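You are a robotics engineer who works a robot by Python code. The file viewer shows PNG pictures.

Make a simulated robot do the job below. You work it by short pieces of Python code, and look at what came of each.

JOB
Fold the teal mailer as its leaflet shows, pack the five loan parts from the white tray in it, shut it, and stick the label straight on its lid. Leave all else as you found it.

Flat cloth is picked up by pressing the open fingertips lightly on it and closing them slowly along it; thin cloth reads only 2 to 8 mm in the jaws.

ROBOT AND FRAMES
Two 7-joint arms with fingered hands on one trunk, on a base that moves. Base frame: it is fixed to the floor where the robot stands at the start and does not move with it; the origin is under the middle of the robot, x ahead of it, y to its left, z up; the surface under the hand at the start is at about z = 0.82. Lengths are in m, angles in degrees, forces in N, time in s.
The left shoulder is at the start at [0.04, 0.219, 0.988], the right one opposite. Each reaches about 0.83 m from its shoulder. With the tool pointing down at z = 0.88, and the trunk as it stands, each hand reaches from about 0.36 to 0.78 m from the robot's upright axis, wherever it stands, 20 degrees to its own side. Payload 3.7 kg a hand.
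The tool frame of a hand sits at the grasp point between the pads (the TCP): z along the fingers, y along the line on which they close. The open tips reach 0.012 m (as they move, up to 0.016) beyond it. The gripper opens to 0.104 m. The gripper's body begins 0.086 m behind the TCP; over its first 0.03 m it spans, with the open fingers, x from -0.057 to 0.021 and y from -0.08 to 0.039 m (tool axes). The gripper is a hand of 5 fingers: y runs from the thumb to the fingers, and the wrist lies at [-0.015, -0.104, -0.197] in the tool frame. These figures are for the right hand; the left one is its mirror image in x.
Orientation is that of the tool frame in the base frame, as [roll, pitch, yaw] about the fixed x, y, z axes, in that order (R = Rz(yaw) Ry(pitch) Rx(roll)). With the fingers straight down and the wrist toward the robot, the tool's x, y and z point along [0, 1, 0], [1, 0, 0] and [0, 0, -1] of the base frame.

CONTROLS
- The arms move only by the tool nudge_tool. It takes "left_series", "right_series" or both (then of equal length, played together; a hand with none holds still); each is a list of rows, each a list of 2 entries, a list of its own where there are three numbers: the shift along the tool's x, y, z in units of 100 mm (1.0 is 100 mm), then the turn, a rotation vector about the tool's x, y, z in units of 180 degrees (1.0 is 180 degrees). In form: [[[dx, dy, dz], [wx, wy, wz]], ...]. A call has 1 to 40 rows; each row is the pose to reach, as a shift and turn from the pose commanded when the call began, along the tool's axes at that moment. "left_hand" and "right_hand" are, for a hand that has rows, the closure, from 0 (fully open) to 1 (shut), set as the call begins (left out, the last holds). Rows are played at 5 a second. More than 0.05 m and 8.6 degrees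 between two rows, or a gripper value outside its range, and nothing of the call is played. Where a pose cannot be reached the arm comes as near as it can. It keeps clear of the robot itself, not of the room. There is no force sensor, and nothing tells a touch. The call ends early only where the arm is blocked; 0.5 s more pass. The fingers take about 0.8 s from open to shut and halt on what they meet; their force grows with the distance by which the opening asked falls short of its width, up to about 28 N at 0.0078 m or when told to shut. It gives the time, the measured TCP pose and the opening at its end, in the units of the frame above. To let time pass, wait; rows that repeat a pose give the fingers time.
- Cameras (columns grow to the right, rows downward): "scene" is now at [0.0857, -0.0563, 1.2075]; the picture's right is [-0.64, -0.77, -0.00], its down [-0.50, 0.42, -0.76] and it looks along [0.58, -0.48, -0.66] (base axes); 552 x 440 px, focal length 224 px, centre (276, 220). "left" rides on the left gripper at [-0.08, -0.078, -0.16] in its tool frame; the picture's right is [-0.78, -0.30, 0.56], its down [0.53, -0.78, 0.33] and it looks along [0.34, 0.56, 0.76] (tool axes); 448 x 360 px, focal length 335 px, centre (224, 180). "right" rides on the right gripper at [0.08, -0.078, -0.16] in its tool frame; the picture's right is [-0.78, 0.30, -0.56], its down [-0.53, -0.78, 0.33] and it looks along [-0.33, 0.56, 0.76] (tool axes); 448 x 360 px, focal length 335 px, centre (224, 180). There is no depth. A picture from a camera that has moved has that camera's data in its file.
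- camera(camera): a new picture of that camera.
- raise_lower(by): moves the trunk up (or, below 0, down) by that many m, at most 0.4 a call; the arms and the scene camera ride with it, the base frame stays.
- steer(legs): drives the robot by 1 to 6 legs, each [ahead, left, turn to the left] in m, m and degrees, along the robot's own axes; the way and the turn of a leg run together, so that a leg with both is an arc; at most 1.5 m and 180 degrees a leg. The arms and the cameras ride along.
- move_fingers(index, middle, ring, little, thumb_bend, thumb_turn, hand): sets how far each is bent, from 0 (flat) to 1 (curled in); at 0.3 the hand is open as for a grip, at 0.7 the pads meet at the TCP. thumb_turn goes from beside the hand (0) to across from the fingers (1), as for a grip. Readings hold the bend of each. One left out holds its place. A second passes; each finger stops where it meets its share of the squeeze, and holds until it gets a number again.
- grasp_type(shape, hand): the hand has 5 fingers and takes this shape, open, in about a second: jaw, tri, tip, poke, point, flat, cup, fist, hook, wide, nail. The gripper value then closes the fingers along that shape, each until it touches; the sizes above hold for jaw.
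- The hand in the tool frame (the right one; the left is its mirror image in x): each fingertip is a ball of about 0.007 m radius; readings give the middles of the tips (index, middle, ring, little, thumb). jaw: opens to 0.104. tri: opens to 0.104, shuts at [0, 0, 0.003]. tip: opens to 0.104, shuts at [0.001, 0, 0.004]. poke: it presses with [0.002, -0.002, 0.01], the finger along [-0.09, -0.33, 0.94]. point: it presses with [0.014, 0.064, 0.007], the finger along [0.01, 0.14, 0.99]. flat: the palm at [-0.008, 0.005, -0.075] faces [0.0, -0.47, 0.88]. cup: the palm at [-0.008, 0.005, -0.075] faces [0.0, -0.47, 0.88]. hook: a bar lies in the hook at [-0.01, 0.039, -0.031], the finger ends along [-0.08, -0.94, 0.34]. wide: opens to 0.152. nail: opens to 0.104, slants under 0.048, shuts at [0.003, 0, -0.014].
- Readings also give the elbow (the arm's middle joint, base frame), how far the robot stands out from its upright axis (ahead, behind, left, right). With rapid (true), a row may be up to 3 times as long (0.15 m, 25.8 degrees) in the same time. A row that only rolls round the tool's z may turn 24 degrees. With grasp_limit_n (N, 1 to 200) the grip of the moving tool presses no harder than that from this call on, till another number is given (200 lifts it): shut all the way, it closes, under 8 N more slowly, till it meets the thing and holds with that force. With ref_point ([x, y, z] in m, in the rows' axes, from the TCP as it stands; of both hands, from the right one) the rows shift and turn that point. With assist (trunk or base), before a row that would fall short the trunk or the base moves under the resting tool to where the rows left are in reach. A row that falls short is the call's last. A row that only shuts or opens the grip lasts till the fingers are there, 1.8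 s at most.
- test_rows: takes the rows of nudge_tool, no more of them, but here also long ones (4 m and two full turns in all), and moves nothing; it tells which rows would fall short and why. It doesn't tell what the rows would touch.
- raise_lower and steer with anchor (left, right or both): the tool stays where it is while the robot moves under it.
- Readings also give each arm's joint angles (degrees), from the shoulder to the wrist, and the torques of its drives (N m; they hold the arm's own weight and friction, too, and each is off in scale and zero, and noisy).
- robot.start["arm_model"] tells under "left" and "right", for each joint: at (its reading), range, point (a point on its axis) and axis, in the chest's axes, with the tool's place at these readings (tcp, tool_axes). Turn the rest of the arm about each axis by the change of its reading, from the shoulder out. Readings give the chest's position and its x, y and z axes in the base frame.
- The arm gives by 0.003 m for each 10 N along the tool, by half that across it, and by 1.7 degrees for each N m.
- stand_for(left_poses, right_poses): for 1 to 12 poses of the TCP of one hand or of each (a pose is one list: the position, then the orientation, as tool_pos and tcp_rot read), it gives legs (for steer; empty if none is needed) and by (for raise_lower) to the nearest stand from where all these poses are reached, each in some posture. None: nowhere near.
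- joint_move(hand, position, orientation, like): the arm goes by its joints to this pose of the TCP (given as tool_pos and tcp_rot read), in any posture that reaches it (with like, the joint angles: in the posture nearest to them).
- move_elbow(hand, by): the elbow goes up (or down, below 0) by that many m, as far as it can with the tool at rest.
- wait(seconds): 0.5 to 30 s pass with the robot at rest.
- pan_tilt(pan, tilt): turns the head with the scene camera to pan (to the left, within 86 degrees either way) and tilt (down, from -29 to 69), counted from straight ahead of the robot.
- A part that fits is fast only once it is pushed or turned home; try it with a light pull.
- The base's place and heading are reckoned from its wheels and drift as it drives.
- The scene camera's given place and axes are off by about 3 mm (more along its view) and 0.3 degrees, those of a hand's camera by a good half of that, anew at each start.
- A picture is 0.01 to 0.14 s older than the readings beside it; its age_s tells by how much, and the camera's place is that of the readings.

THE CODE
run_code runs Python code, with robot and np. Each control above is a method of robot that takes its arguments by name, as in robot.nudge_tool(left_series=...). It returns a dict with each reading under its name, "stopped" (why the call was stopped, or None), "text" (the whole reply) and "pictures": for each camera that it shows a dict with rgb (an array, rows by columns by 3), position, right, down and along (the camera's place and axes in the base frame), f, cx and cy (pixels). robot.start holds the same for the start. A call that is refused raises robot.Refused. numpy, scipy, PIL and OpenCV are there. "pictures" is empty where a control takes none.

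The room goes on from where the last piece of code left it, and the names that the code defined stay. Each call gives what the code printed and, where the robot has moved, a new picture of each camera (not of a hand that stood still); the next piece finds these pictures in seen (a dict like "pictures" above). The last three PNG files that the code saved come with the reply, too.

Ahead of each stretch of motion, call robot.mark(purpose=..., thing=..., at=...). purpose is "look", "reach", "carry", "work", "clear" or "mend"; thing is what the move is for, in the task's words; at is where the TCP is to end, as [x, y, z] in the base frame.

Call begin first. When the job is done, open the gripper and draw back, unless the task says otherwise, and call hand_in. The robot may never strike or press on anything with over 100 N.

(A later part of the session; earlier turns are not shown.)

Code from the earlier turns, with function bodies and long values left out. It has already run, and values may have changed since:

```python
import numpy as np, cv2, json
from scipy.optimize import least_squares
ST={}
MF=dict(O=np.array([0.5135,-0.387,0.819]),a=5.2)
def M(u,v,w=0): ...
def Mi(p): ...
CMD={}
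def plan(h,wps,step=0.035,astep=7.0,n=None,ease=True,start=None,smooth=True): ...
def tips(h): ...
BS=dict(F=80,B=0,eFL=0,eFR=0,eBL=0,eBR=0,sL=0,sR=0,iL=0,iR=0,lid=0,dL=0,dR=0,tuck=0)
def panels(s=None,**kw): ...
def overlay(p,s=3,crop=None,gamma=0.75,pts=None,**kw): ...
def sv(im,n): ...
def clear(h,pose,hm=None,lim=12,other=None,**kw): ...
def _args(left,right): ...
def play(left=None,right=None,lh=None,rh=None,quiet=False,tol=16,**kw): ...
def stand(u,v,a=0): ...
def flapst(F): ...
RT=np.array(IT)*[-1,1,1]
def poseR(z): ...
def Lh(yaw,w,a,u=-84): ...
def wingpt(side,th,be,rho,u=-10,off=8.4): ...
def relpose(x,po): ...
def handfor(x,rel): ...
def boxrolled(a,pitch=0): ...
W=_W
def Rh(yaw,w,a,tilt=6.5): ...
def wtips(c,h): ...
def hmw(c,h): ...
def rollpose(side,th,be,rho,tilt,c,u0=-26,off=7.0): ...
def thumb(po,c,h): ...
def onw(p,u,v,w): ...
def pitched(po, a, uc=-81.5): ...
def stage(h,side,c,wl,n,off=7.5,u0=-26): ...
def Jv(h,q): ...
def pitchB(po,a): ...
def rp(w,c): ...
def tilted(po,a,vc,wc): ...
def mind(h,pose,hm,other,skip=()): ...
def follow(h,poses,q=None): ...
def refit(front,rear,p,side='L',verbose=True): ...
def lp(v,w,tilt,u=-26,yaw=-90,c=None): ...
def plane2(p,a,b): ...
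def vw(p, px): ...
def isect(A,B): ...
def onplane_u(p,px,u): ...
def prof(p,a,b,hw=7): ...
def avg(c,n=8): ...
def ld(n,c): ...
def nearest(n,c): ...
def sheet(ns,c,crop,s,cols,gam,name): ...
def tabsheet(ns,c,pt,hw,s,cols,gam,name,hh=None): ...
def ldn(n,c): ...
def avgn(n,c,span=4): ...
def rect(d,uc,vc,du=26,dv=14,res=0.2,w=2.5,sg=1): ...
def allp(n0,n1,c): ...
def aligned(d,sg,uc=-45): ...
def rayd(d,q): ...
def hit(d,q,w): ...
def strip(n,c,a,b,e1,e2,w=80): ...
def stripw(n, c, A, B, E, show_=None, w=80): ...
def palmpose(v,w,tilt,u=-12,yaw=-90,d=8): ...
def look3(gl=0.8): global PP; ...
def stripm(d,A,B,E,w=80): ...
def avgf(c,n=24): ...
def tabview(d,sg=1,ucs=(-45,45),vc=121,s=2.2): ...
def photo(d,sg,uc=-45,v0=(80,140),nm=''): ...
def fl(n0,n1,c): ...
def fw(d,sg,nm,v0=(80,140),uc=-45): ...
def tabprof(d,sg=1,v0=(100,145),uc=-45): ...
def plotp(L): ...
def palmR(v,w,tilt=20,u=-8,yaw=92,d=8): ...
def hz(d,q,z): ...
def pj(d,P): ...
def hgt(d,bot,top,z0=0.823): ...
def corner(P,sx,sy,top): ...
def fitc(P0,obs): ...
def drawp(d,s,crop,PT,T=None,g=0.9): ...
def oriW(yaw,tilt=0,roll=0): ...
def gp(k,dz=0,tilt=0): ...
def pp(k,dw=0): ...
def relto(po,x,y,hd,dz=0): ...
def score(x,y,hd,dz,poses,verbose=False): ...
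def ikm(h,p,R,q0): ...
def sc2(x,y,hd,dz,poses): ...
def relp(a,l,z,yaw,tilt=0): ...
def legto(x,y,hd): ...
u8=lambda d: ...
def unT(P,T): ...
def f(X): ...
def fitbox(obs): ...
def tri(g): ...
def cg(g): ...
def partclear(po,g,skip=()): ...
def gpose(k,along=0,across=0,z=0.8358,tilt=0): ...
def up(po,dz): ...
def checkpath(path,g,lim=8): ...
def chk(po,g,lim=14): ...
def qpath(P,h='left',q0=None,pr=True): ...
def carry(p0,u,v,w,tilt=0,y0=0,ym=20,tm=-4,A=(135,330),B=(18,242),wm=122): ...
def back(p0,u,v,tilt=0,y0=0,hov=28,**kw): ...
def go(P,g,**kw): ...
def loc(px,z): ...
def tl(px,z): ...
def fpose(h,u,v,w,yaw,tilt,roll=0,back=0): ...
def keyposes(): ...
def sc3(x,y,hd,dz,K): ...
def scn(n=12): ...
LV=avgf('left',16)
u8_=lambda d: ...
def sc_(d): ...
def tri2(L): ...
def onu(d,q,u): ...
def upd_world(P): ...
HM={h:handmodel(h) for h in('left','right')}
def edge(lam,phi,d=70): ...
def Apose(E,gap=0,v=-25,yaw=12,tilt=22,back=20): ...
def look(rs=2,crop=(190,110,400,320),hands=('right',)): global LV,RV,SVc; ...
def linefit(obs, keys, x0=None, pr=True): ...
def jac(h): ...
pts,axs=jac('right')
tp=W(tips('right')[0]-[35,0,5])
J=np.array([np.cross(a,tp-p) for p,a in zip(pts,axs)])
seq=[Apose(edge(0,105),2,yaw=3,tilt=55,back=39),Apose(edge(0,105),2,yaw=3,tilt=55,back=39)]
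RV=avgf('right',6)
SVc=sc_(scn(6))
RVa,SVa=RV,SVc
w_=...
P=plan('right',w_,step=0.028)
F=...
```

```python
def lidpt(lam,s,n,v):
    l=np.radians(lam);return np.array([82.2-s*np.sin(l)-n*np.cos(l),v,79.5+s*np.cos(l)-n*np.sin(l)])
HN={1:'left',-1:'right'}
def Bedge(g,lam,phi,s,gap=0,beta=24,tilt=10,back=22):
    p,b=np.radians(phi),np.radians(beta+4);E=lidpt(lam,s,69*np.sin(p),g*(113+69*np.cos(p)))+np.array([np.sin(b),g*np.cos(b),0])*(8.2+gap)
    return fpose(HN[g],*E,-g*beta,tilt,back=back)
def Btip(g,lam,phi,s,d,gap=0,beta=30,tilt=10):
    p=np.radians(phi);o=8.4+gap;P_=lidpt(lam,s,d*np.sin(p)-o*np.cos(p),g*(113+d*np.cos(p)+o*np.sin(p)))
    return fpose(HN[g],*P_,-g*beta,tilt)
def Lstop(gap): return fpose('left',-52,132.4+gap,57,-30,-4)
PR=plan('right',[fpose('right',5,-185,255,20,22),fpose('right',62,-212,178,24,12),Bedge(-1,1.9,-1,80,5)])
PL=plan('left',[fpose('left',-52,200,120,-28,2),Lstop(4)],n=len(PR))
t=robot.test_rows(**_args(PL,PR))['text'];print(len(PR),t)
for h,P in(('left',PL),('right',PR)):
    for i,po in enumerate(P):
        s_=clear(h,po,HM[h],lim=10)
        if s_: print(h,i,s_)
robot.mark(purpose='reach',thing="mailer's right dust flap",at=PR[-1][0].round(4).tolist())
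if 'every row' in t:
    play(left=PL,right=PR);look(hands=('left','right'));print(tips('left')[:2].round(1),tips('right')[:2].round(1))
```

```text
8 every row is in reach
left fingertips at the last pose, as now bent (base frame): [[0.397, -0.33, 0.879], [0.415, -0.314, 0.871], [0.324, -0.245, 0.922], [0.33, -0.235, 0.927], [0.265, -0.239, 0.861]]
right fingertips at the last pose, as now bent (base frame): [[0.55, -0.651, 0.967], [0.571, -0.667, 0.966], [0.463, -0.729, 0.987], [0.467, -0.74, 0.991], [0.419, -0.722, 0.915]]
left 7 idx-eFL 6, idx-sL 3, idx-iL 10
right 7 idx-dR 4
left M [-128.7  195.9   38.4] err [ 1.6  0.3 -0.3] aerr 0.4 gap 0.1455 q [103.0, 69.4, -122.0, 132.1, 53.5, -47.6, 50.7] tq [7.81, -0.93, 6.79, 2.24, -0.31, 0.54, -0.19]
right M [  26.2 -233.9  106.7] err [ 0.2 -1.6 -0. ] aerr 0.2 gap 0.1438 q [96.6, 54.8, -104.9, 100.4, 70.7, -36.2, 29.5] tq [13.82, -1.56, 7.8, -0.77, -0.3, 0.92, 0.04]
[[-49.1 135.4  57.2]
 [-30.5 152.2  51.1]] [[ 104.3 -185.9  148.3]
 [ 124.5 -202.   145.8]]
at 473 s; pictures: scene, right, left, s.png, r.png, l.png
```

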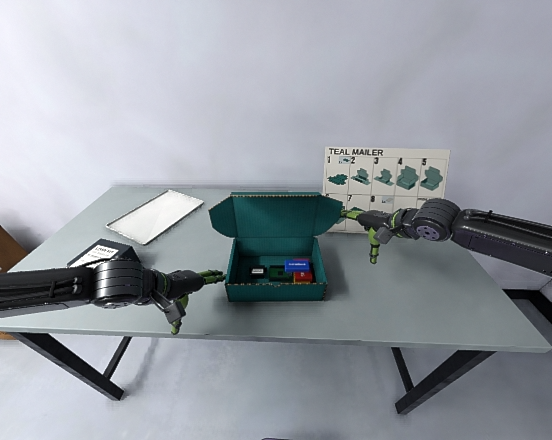

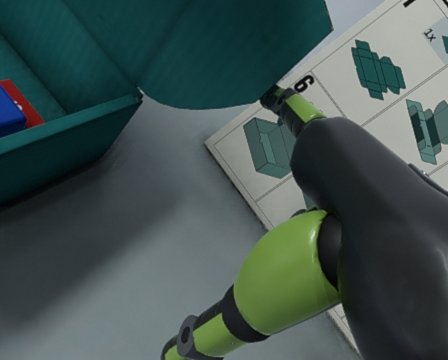

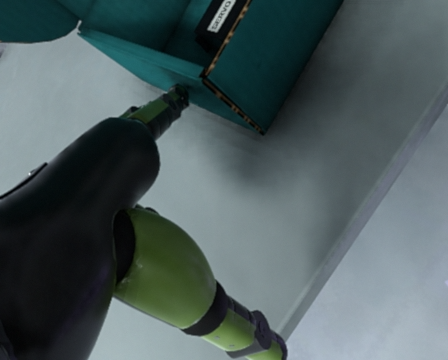

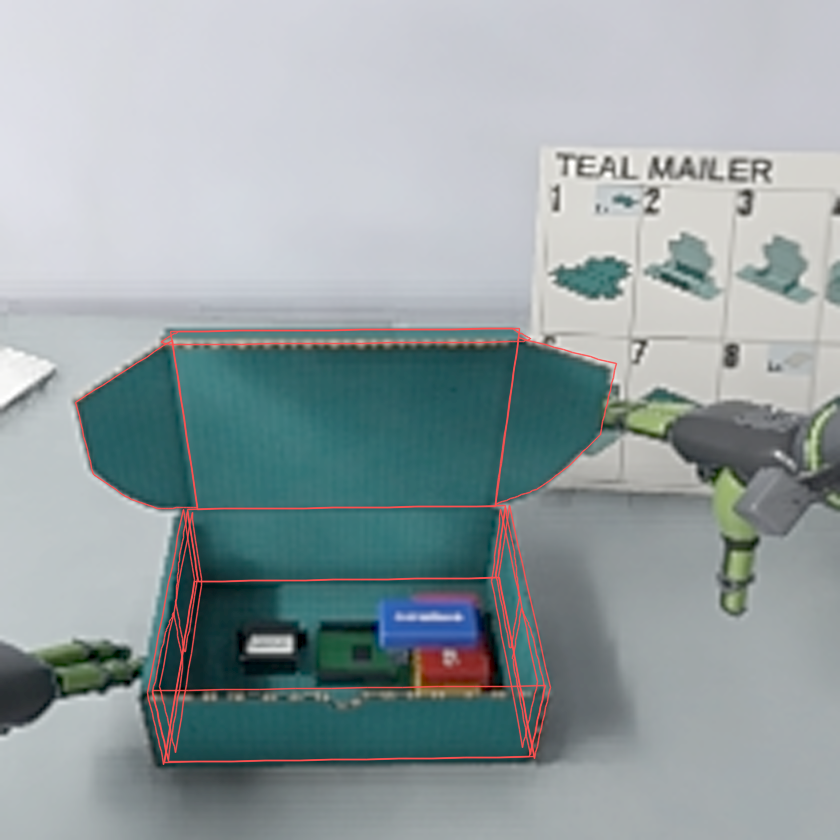

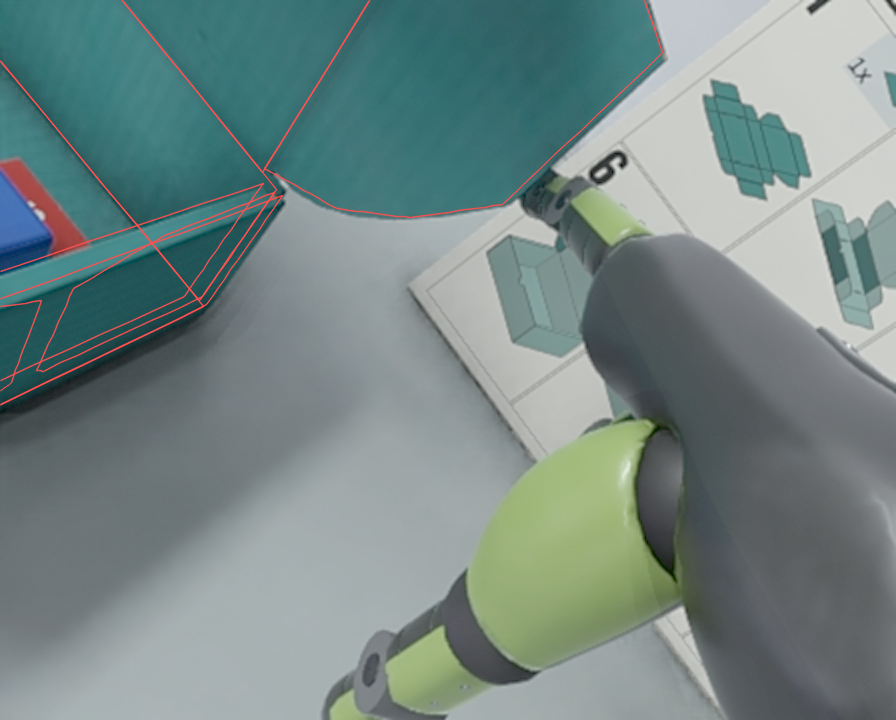

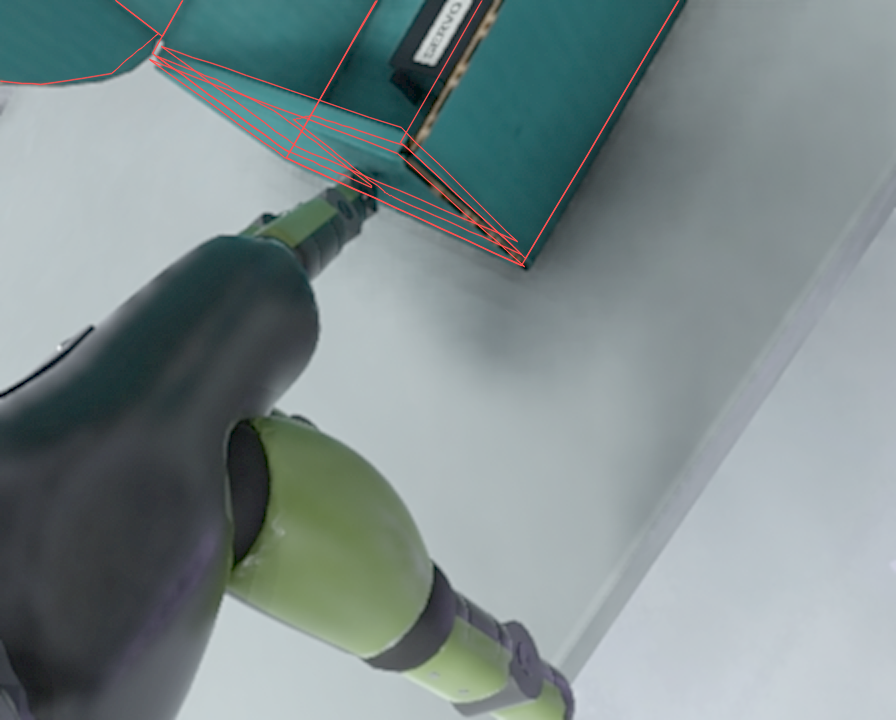

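```python
S=[(2,-1,0,0.5),(3.5,5,-3,-2),(6,14,-5.5,-4),(7,25,-6,-4.5),(7,37,-4.5,-3.5),(5.5,49,-3,-2),(4.5,60,-2,-1)]
PR=[Bedge(-1,l,p,80,gp) for l,p,gp,_ in S];PL=[Lstop(x[3]) for x in S]
robot.mark(purpose='work',thing="mailer's right dust flap",at=PR[-1][0].round(4).tolist())
play(left=PL,right=PR,tol=20);BS.update(lid=4.5,dR=58);look(hands=('left','right'));print(tips('left')[:2].round(1),tips('right')[:2].round(1))
```

```text
left M [-130.2  191.6   38.7] err [0.1 1.  0. ] aerr 0.4 gap 0.1436 q [102.5, 68.4, -121.4, 132.4, 52.8, -48.5, 52.3] tq [7.36, -1.21, 7.4, 2.56, -0.27, 1.09, -0.31]
right M [ -40.9 -192.9  101.6] err [ 0.7 -1.2 -0.2] aerr 0.5 gap 0.1436 q [93.9, 58.7, -102.2, 118.1, 53.9, -44.2, 48.6] tq [11.79, -1.15, 7.17, 0.61, -0.4, 0.9, -0.1]
[[-49.7 134.   57. ]
 [-31.7 148.4  51.2]] [[  37.  -145.1  142.2]
 [  58.  -162.3  138.7]]
at 476 s; pictures: scene, right, left, s.png, r.png, l.png
```

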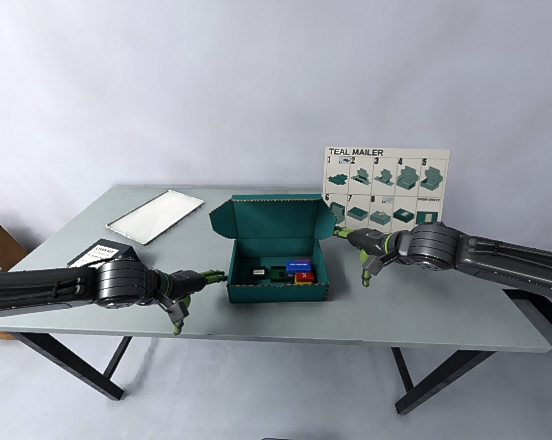

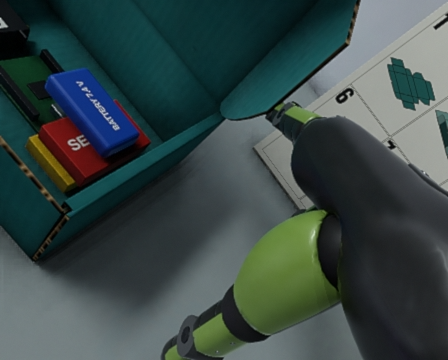

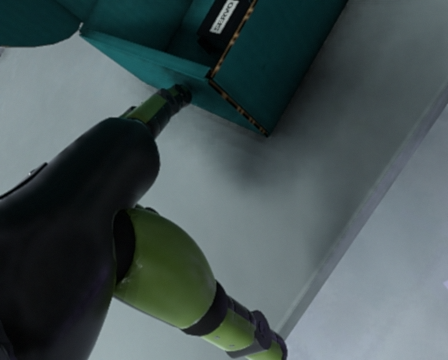

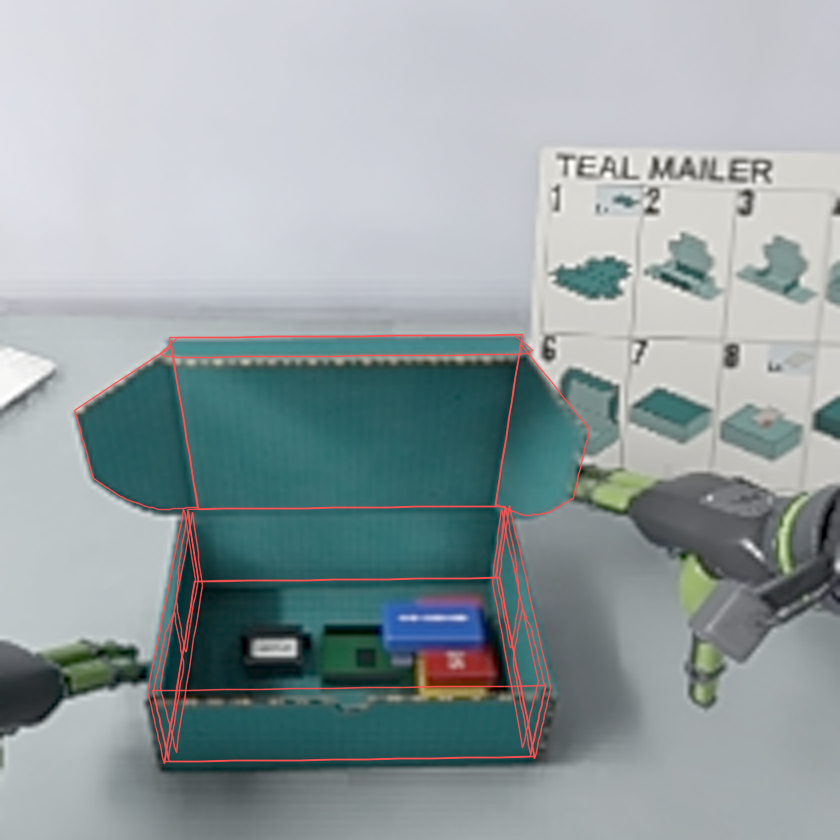

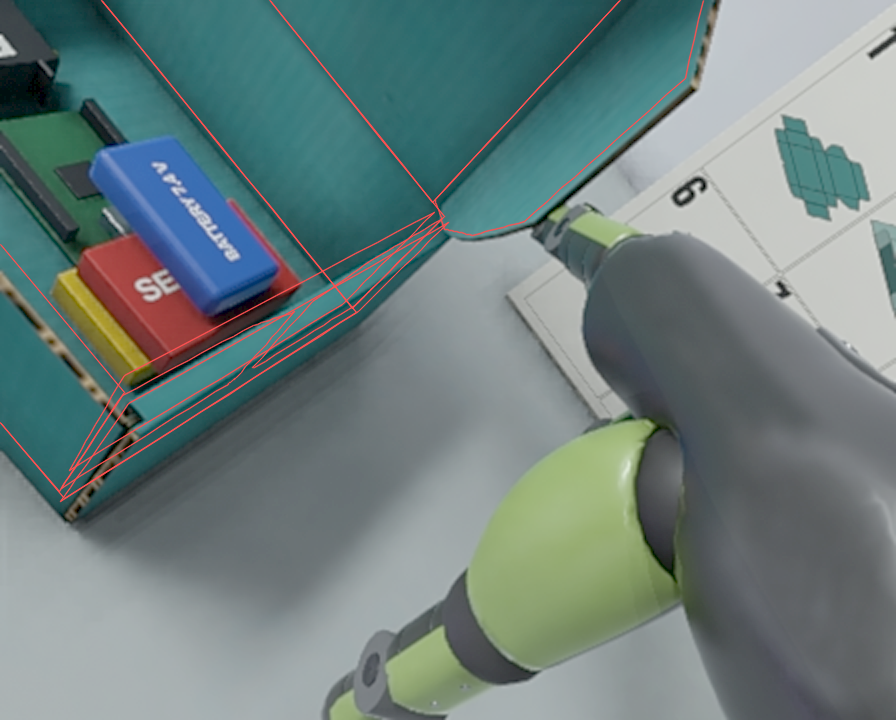

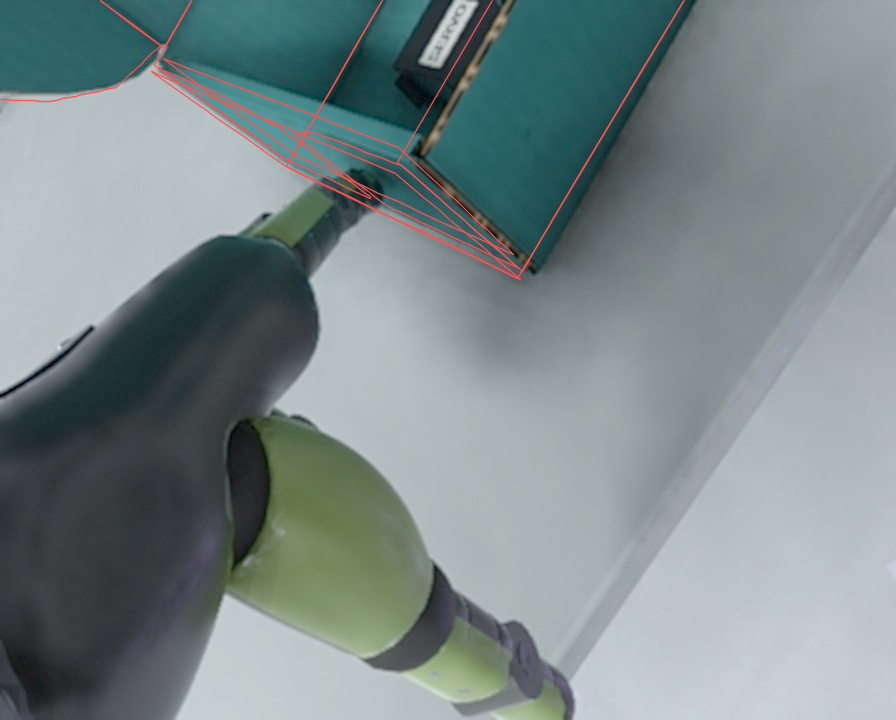

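```python
X=fitbox([(RV,(-83.5,-125.4,0),(34.5,260.5)),(RV,(83,-125.4,0),(178.5,159)),(LV,(-83.5,125.4,0),(267,136.5)),(LV,(83,125.4,0),(144,80))])
MF['O']=np.array([X[0],X[1],0.82]);MF['a']=X[2]
F=linefit([(RV,'dR',2,2,(347,43)),(SVc,'tuck',3,4,(255,200.3)),(SVc,'lid',1,2,(255,195.3)),(SVc,'dL',2,2,(209.2,213))],['lid','dR','dL','tuck']);BS.update(F)
print(tips('right')[:2].round(1))
PR=plan('right',[Bedge(-1,3,46,86,0,back=24),Bedge(-1,2.5,34,102,2,back=27),Bedge(-1,2.5,27,119,3,back=29)],n=8)
PL=plan('left',[fpose('left',-45,165,85,-29,-1),fpose('left',5,200,155,-26,6),Bedge(1,2.5,BS['dL'],119,4,back=29)],n=8)
t=robot.test_rows(**_args(PL,PR))['text'];print(len(PR),t)
for h,P in(('left',PL),('right',PR)):
    for i,po in enumerate(P):
        s_=clear(h,po,HM[h],lim=8,dR=27,lid=2.5)
        if s_: print(h,i,s_)
```

```text
[ 0.4452 -0.4691  0.3036] [-0.1 -0.6  2.5  1.5 -0.3  0.8  1.6  1.8]
{'lid': np.float64(4.0), 'dR': np.float64(59.5), 'dL': np.float64(30.4), 'tuck': np.float64(66.2)} [-0.2  0.2  0.   1.1  0.8 -0.5]
[[  37.6 -140.8  142.2]
 [  58.5 -158.1  138.7]]
8 every row is in reach
left fingertips at the last pose, as now bent (base frame): [[0.513, -0.299, 1.002], [0.533, -0.281, 0.999], [0.427, -0.219, 1.021], [0.431, -0.208, 1.025], [0.382, -0.227, 0.949]]
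right fingertips at the last pose, as now bent (base frame): [[0.522, -0.652, 0.998], [0.54, -0.659, 0.997], [0.433, -0.721, 1.021], [0.437, -0.732, 1.025], [0.388, -0.715, 0.949]]
left 6 idx-dL 6
left 7 idx-dL 2
right 0 mid-dR -7
right 1 idx-dR 5, mid-dR -7
right 2 idx-dR -2, mid-dR -0
right 3 idx-dR -7, mid-dR 6
right 4 idx-dR -9
right 5 idx-dR -4
right 6 idx-dR -1
right 7 idx-dR 2
at 476 s; pictures: scene
```

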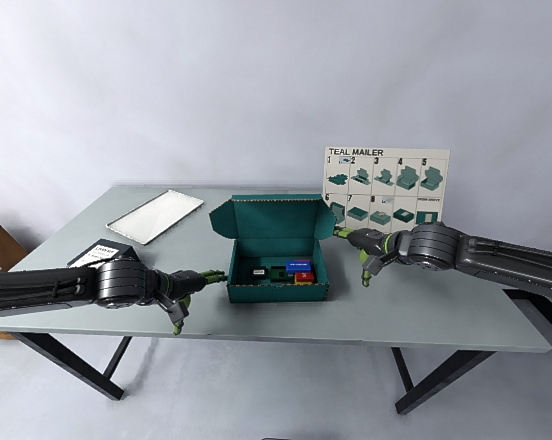

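```python
PR=[Bedge(-1,3.5,48,80,0,back=22),Bedge(-1,3,36,81,1,back=23),Bedge(-1,3,27,84,3,back=24),Bedge(-1,2.5,24,96,4,back=26),Bedge(-1,2.5,24,110,4,back=28),Bedge(-1,2.5,24,118,4,back=29)]
PR+=[PR[-1]]*2
PL=[CMD['left']]+plan('left',[fpose('left',-45,165,85,-29,-1),fpose('left',5,200,155,-26,6),Bedge(1,2.5,30.4,118,4,back=29)],n=7)
robot.mark(purpose='reach',thing="mailer's dust flaps",at=PL[-1][0].round(4).tolist())
play(left=PL,right=PR);BS.update(lid=2.5,dR=25);look(hands=('left','right'));print(tips('left')[:2].round(1),tips('right')[:2].round(1))
```

```text
left M [ -8.1 220.3 140.3] err [-0.4  1.2  0.9] aerr 0.4 gap 0.1428 q [110.6, 68.2, -114.9, 117.9, 63.2, -42.0, 43.7] tq [8.65, -1.71, 7.85, 0.83, -0.4, 0.69, -0.15]
right M [   0.4 -224.8  139. ] err [ 1.3 -2.2 -0.7] aerr 0.4 gap 0.1441 q [100.2, 58.4, -103.2, 107.5, 71.1, -41.3, 31.5] tq [13.59, -1.54, 7.81, -0.58, -0.29, 0.84, 0.01]
[[ 70.  173.5 180.7]
 [ 88.4 189.3 178.5]] [[  78.5 -177.3  180.1]
 [  99.4 -193.8  175.8]]
at 478 s; pictures: scene, right, left, s.png, r.png, l.png
```

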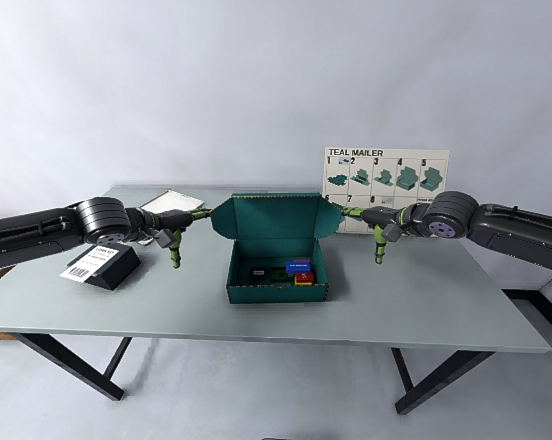

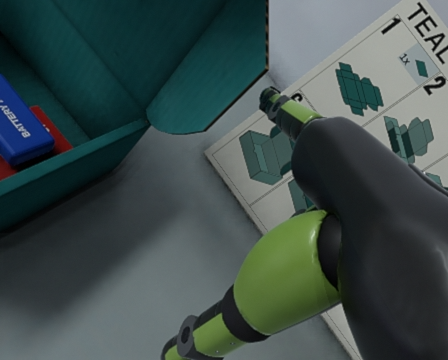

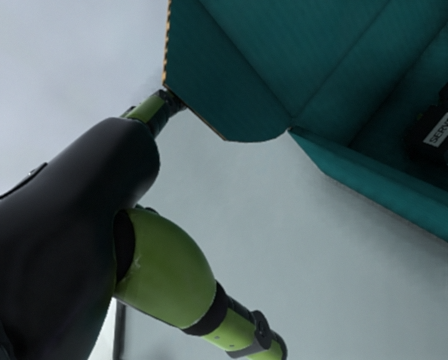

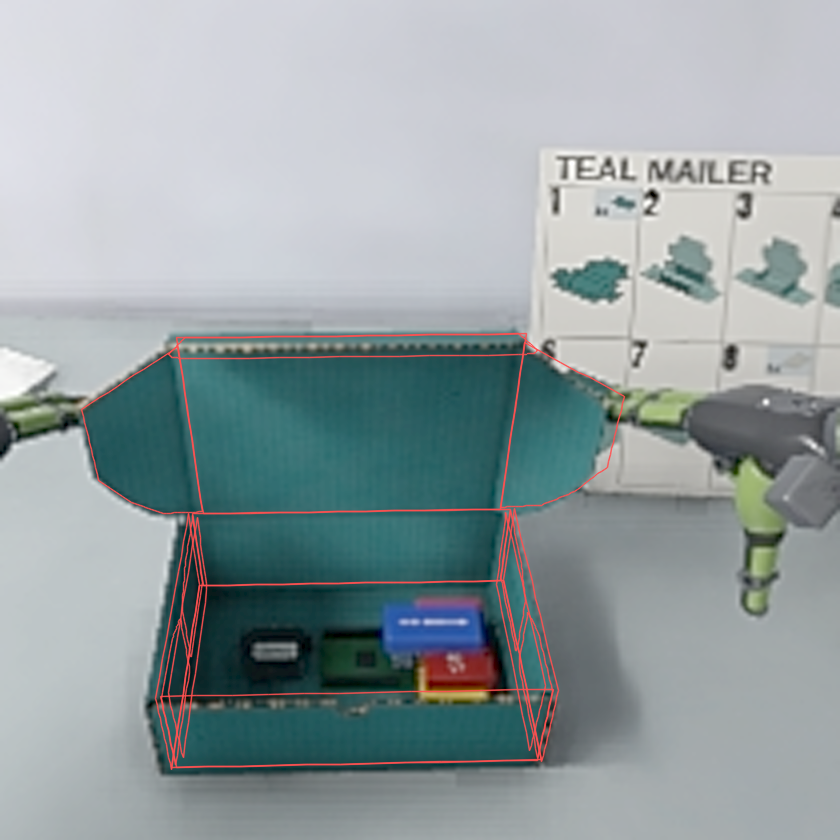

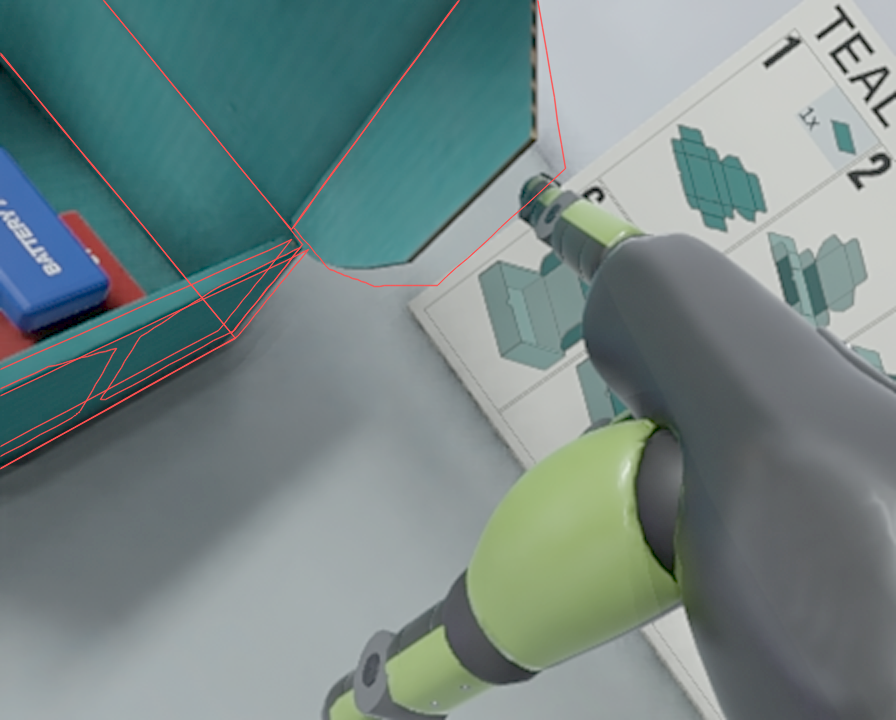

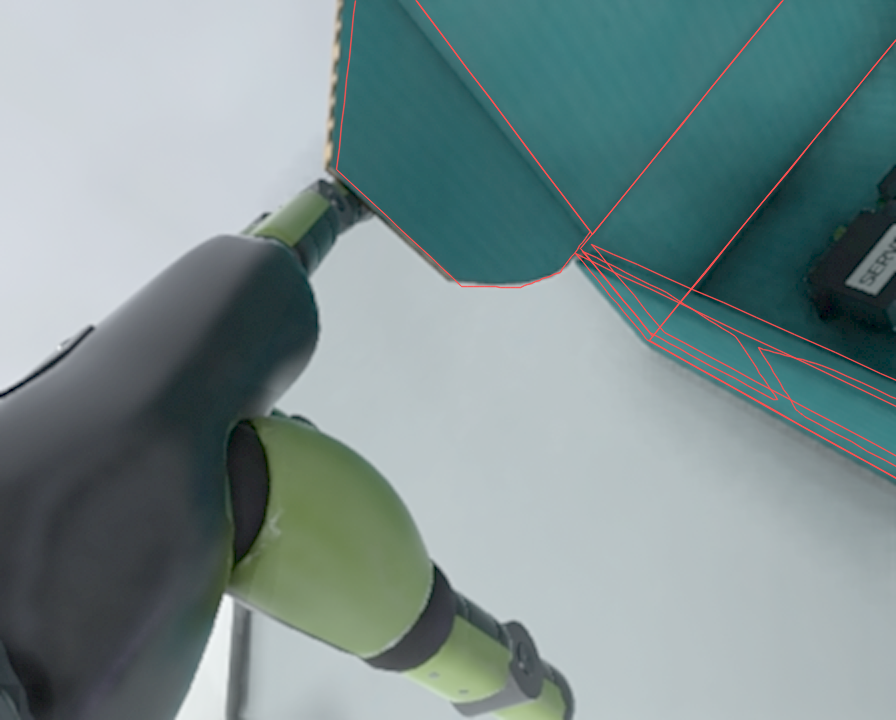

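```python
def fitall(obs,keys,pr=True):
    O0,a0=MF['O'].copy(),MF['a']
    fr=[k for k in keys if k in('du','dv','da')];an=[k for k in keys if k not in fr]
    def setf(X):
        D=dict(zip(keys,X));MF['O']=O0+np.array([D.get('du',0),D.get('dv',0),0])/1000;MF['a']=a0+D.get('da',0);return {k:D[k] for k in an}
    def f(X):
        Pn=panels(**setf(X));o=[]
        for ob in obs:
            if len(ob)==3: d,p,q=ob;o+=list(pj(d,M(*p))-q);continue
            if len(ob)==4: d,p1,p2,q=ob;a,b=M(*p1),M(*p2)
            else:
                d,n,i,j,q=ob;a,b=W(Pn[n][i]),W(Pn[n][j])
                if i==j: o+=list(pj(d,a)-q);continue
            nn=np.cross(a-d['position'],b-d['position']);nn/=np.linalg.norm(nn);r=rayd(d,q);o.append(nn@r/np.linalg.norm(r)*d['f'])
        return np.array(o)
    s=least_squares(f,[0.0 if k in fr else BS[k] for k in keys],x_scale=1.0)
    BS.update(setf(s.x));print({k:round(float(x),1) for k,x in zip(keys,s.x)},s.fun.round(1))
fitall([(RV,'dR',2,2,(267.5,69.5)),(RV,'dR',3,3,(205.5,130.5)),(LV,'dL',2,2,(164,85)),(LV,'dL',3,3,(226,141)),(SVc,'tuck',3,4,(255,197.2)),
 (RV,(83,-125.4,0),(117,169.5)),(RV,(83,-125.4,0),(-83,-125.4,0),(0,233.5)),(LV,(83,125.4,0),(325,174)),(LV,(83,125.4,0),(-83,125.4,0),(448,243)),(LV,'dL',0,1,(202.5,2)),(RV,'dR',0,1,(227,2))],['du','dv','da','lid','dR','dL','tuck'])
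look(hands=('left','right'))
```

```text
{'du': -0.9, 'dv': 1.5, 'da': 0.7, 'lid': -0.5, 'dR': 38.0, 'dL': 31.1, 'tuck': 68.1} [ 1.7 -0.6 -2.3  3.  -2.  -1.3  1.9  2.5 -0.   0.6 -1.8  1.1 -1.9  0.1  0.   0.6 -0.4]
at 478 s; pictures: s.png, r.png, l.png
```

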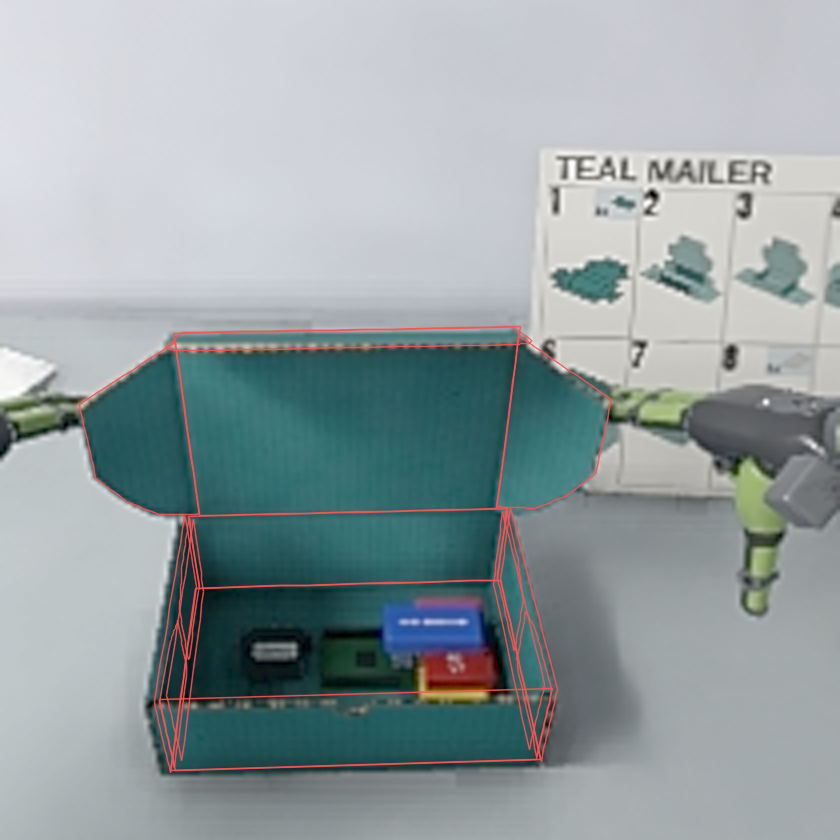

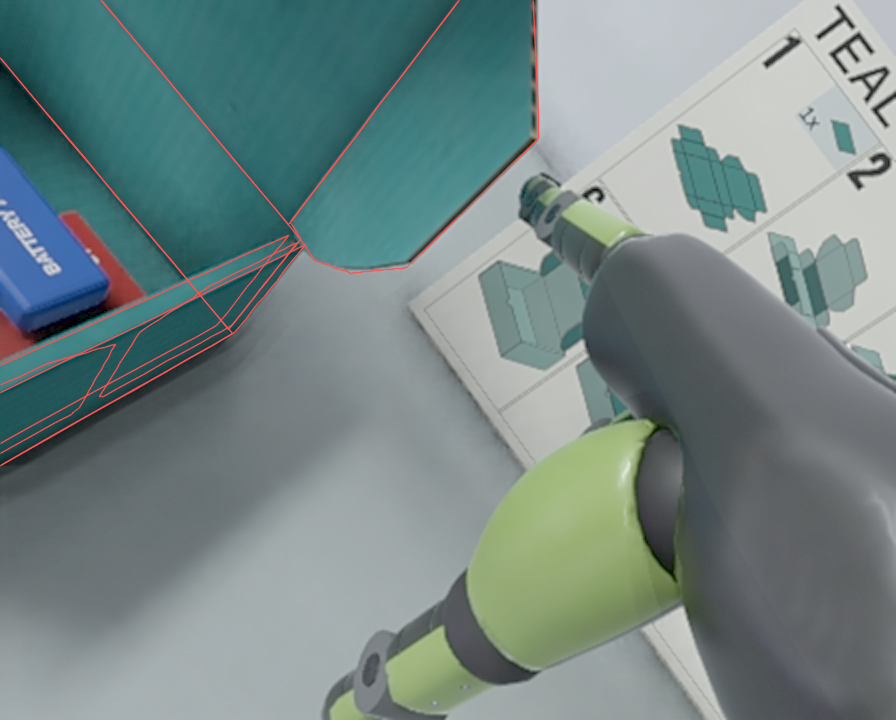

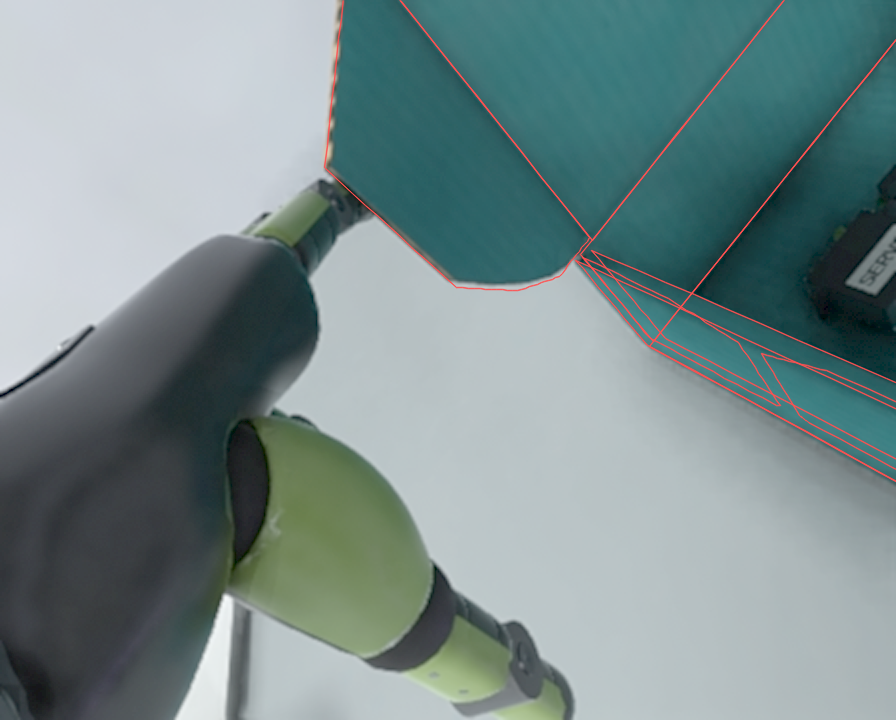

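```python
MF['a']-=0.5;BS['tuck']=65.5;BS['lid']=0.5
def both(f): return [f(1),f(-1)]
rowsB=[both(lambda g:Bedge(g,0.5,35 if g>0 else 37,118,0.5,back=29)),both(lambda g:Bedge(g,1,47,118,-1,back=29)),both(lambda g:Bedge(g,1,58,118,-1.5,back=29))]
for ph,be in[(68,26),(77,28),(85,30),(92,32)]: rowsB.append(both(lambda g:Btip(g,1,ph,103,43,-2,beta=be)))
PL=[r_[0] for r_ in rowsB];PR=[r_[1] for r_ in rowsB]
print([Mi(p+R@RT).round(0) for p,R in PR])
robot.mark(purpose='work',thing="mailer's dust flaps",at=PR[-1][0].round(4).tolist())
play(left=PL,right=PR);BS.update(lid=1,dR=92,dL=92);look(hands=('left','right'));print(tips('left')[:2].round(1),tips('right')[:2].round(1))
```

```text
[array([  65., -164.,  182.]), array([  55., -155.,  182.]), array([  47., -144.,  181.]), array([  43., -135.,  182.]), array([  40., -129.,  182.]), array([  38., -123.,  182.]), array([  37., -118.,  182.])]
left M [-31.2 176.8 142. ] err [1.6 0.9 1.6] aerr 0.6 gap 0.1419 q [109.7, 66.4, -113.3, 122.6, 63.4, -41.3, 43.1] tq [8.18, -2.5, 7.54, 1.42, -0.18, 1.12, -0.3]
right M [ -31.6 -177.5  139.5] err [ 1.2 -1.6 -0.9] aerr 0.7 gap 0.1509 q [99.5, 57.2, -102.0, 113.8, 70.8, -41.3, 31.1] tq [13.06, -2.13, 8.29, 0.56, -0.16, 1.65, -0.13]
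[[ 38.3 119.  182.5]
 [ 60.4 133.7 180.3]] [[  40.6 -114.2  188.3]
 [  60.8 -134.1  178. ]]
at 481 s; pictures: scene, right, left, s.png, r.png, l.png
```

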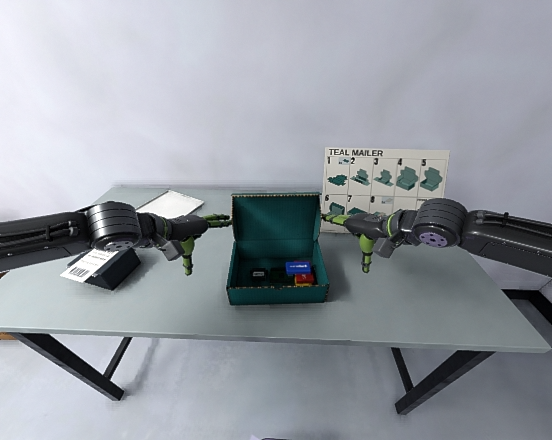

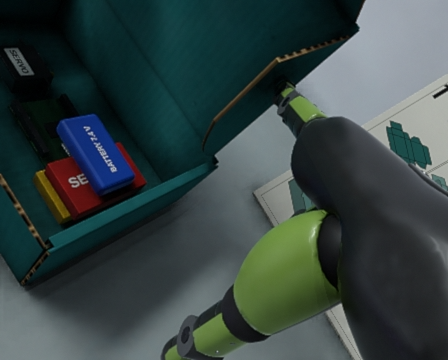

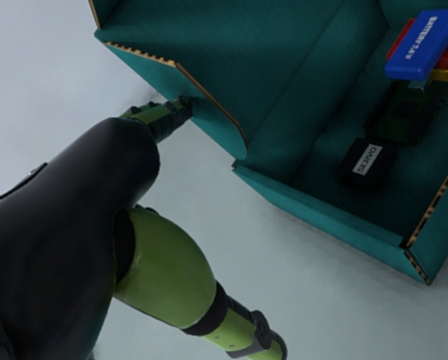

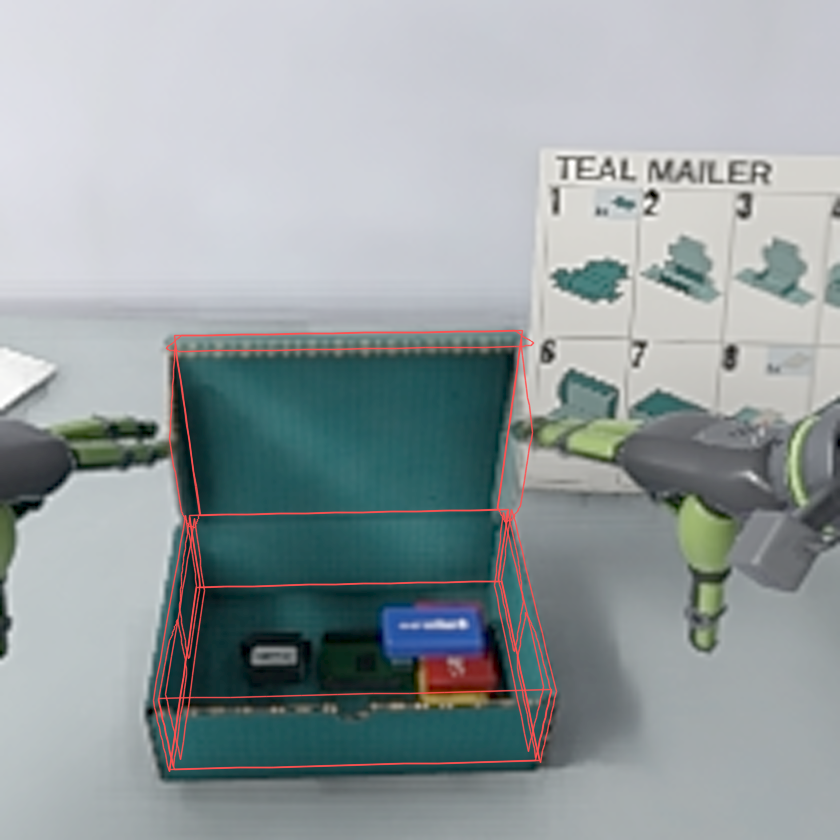

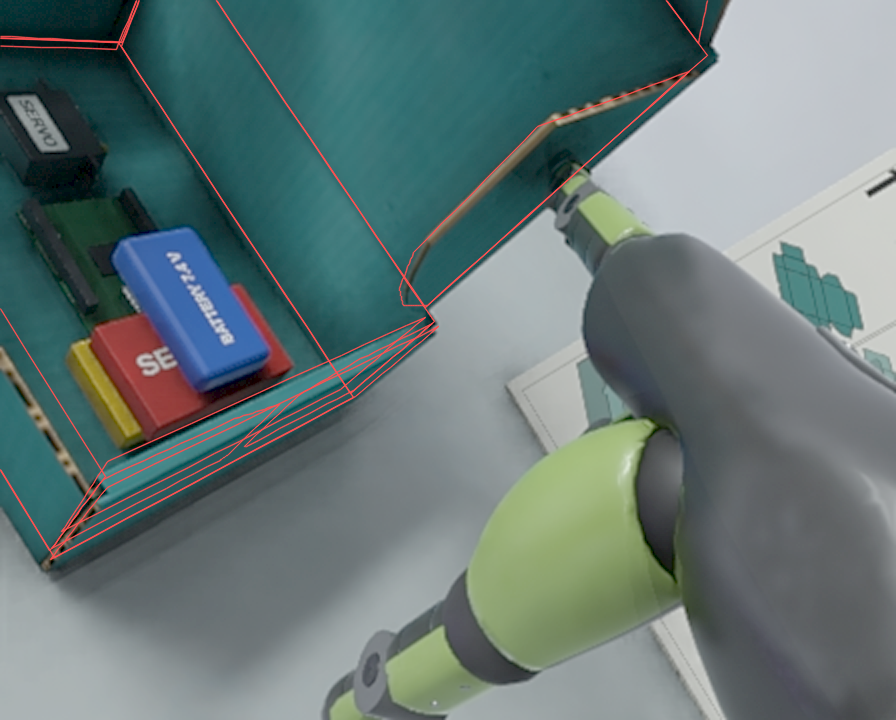

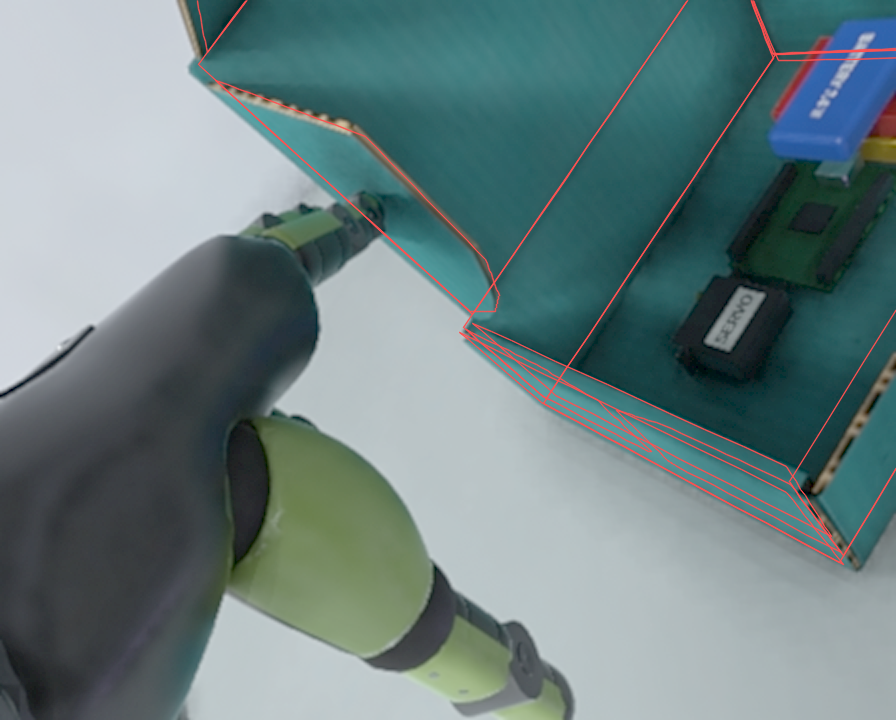

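```python
fitall([(RV,'dR',2,2,(277.5,59.5)),(RV,'dR',3,3,(213.5,123)),(LV,'dL',2,2,(178,64.5)),(LV,'dL',3,3,(237.5,123)),(SVc,'tuck',3,4,(255,198.2)),
 (RV,(-83.5,-125.4,0),(24,285)),(RV,(83,-125.4,0),(177,200)),(LV,(-83.5,125.4,0),(429,284)),(LV,(83,125.4,0),(273,202)),(RV,'lid',2,2,(358,29.5)),(LV,'lid',1,1,(96,35))],['du','dv','da','lid','dR','dL','tuck'])
print(MF,tips('left')[:2].round(1),tips('right')[:2].round(1),ST['right_fingertips'][0],ST['left_fingertips'][0])
sv(overlay(u8_(RV),5,(170,0,380,190),0.5),'r.png');sv(overlay(u8_(LV),5,(80,0,290,190),0.5),'l.png')
```

```text
{'du': -2.1, 'dv': -1.3, 'da': 0.6, 'lid': -2.0, 'dR': 92.3, 'dL': 91.7, 'tuck': 72.3} [ 1.2 -0.3 -1.   0.  -2.  -2.2  2.5  2.6  0.   0.9  0.2  0.1  0.3 -1.3  0.6 -0.3  1.3 -1.4 -1.3  1.1 -2.9]
{'O': array([ 0.44210831, -0.46889063,  0.82      ]), 'a': np.float64(1.1231979870448345)} [[ 41.6 119.9 182.5]
 [ 63.9 134.2 180.3]] [[  41.6 -113.4  188.3]
 [  61.6 -133.5  178. ]] [0.0166, 0.1016, -0.0316] [-0.0129, 0.0953, -0.0236]
at 481 s; pictures: r.png, l.png
```

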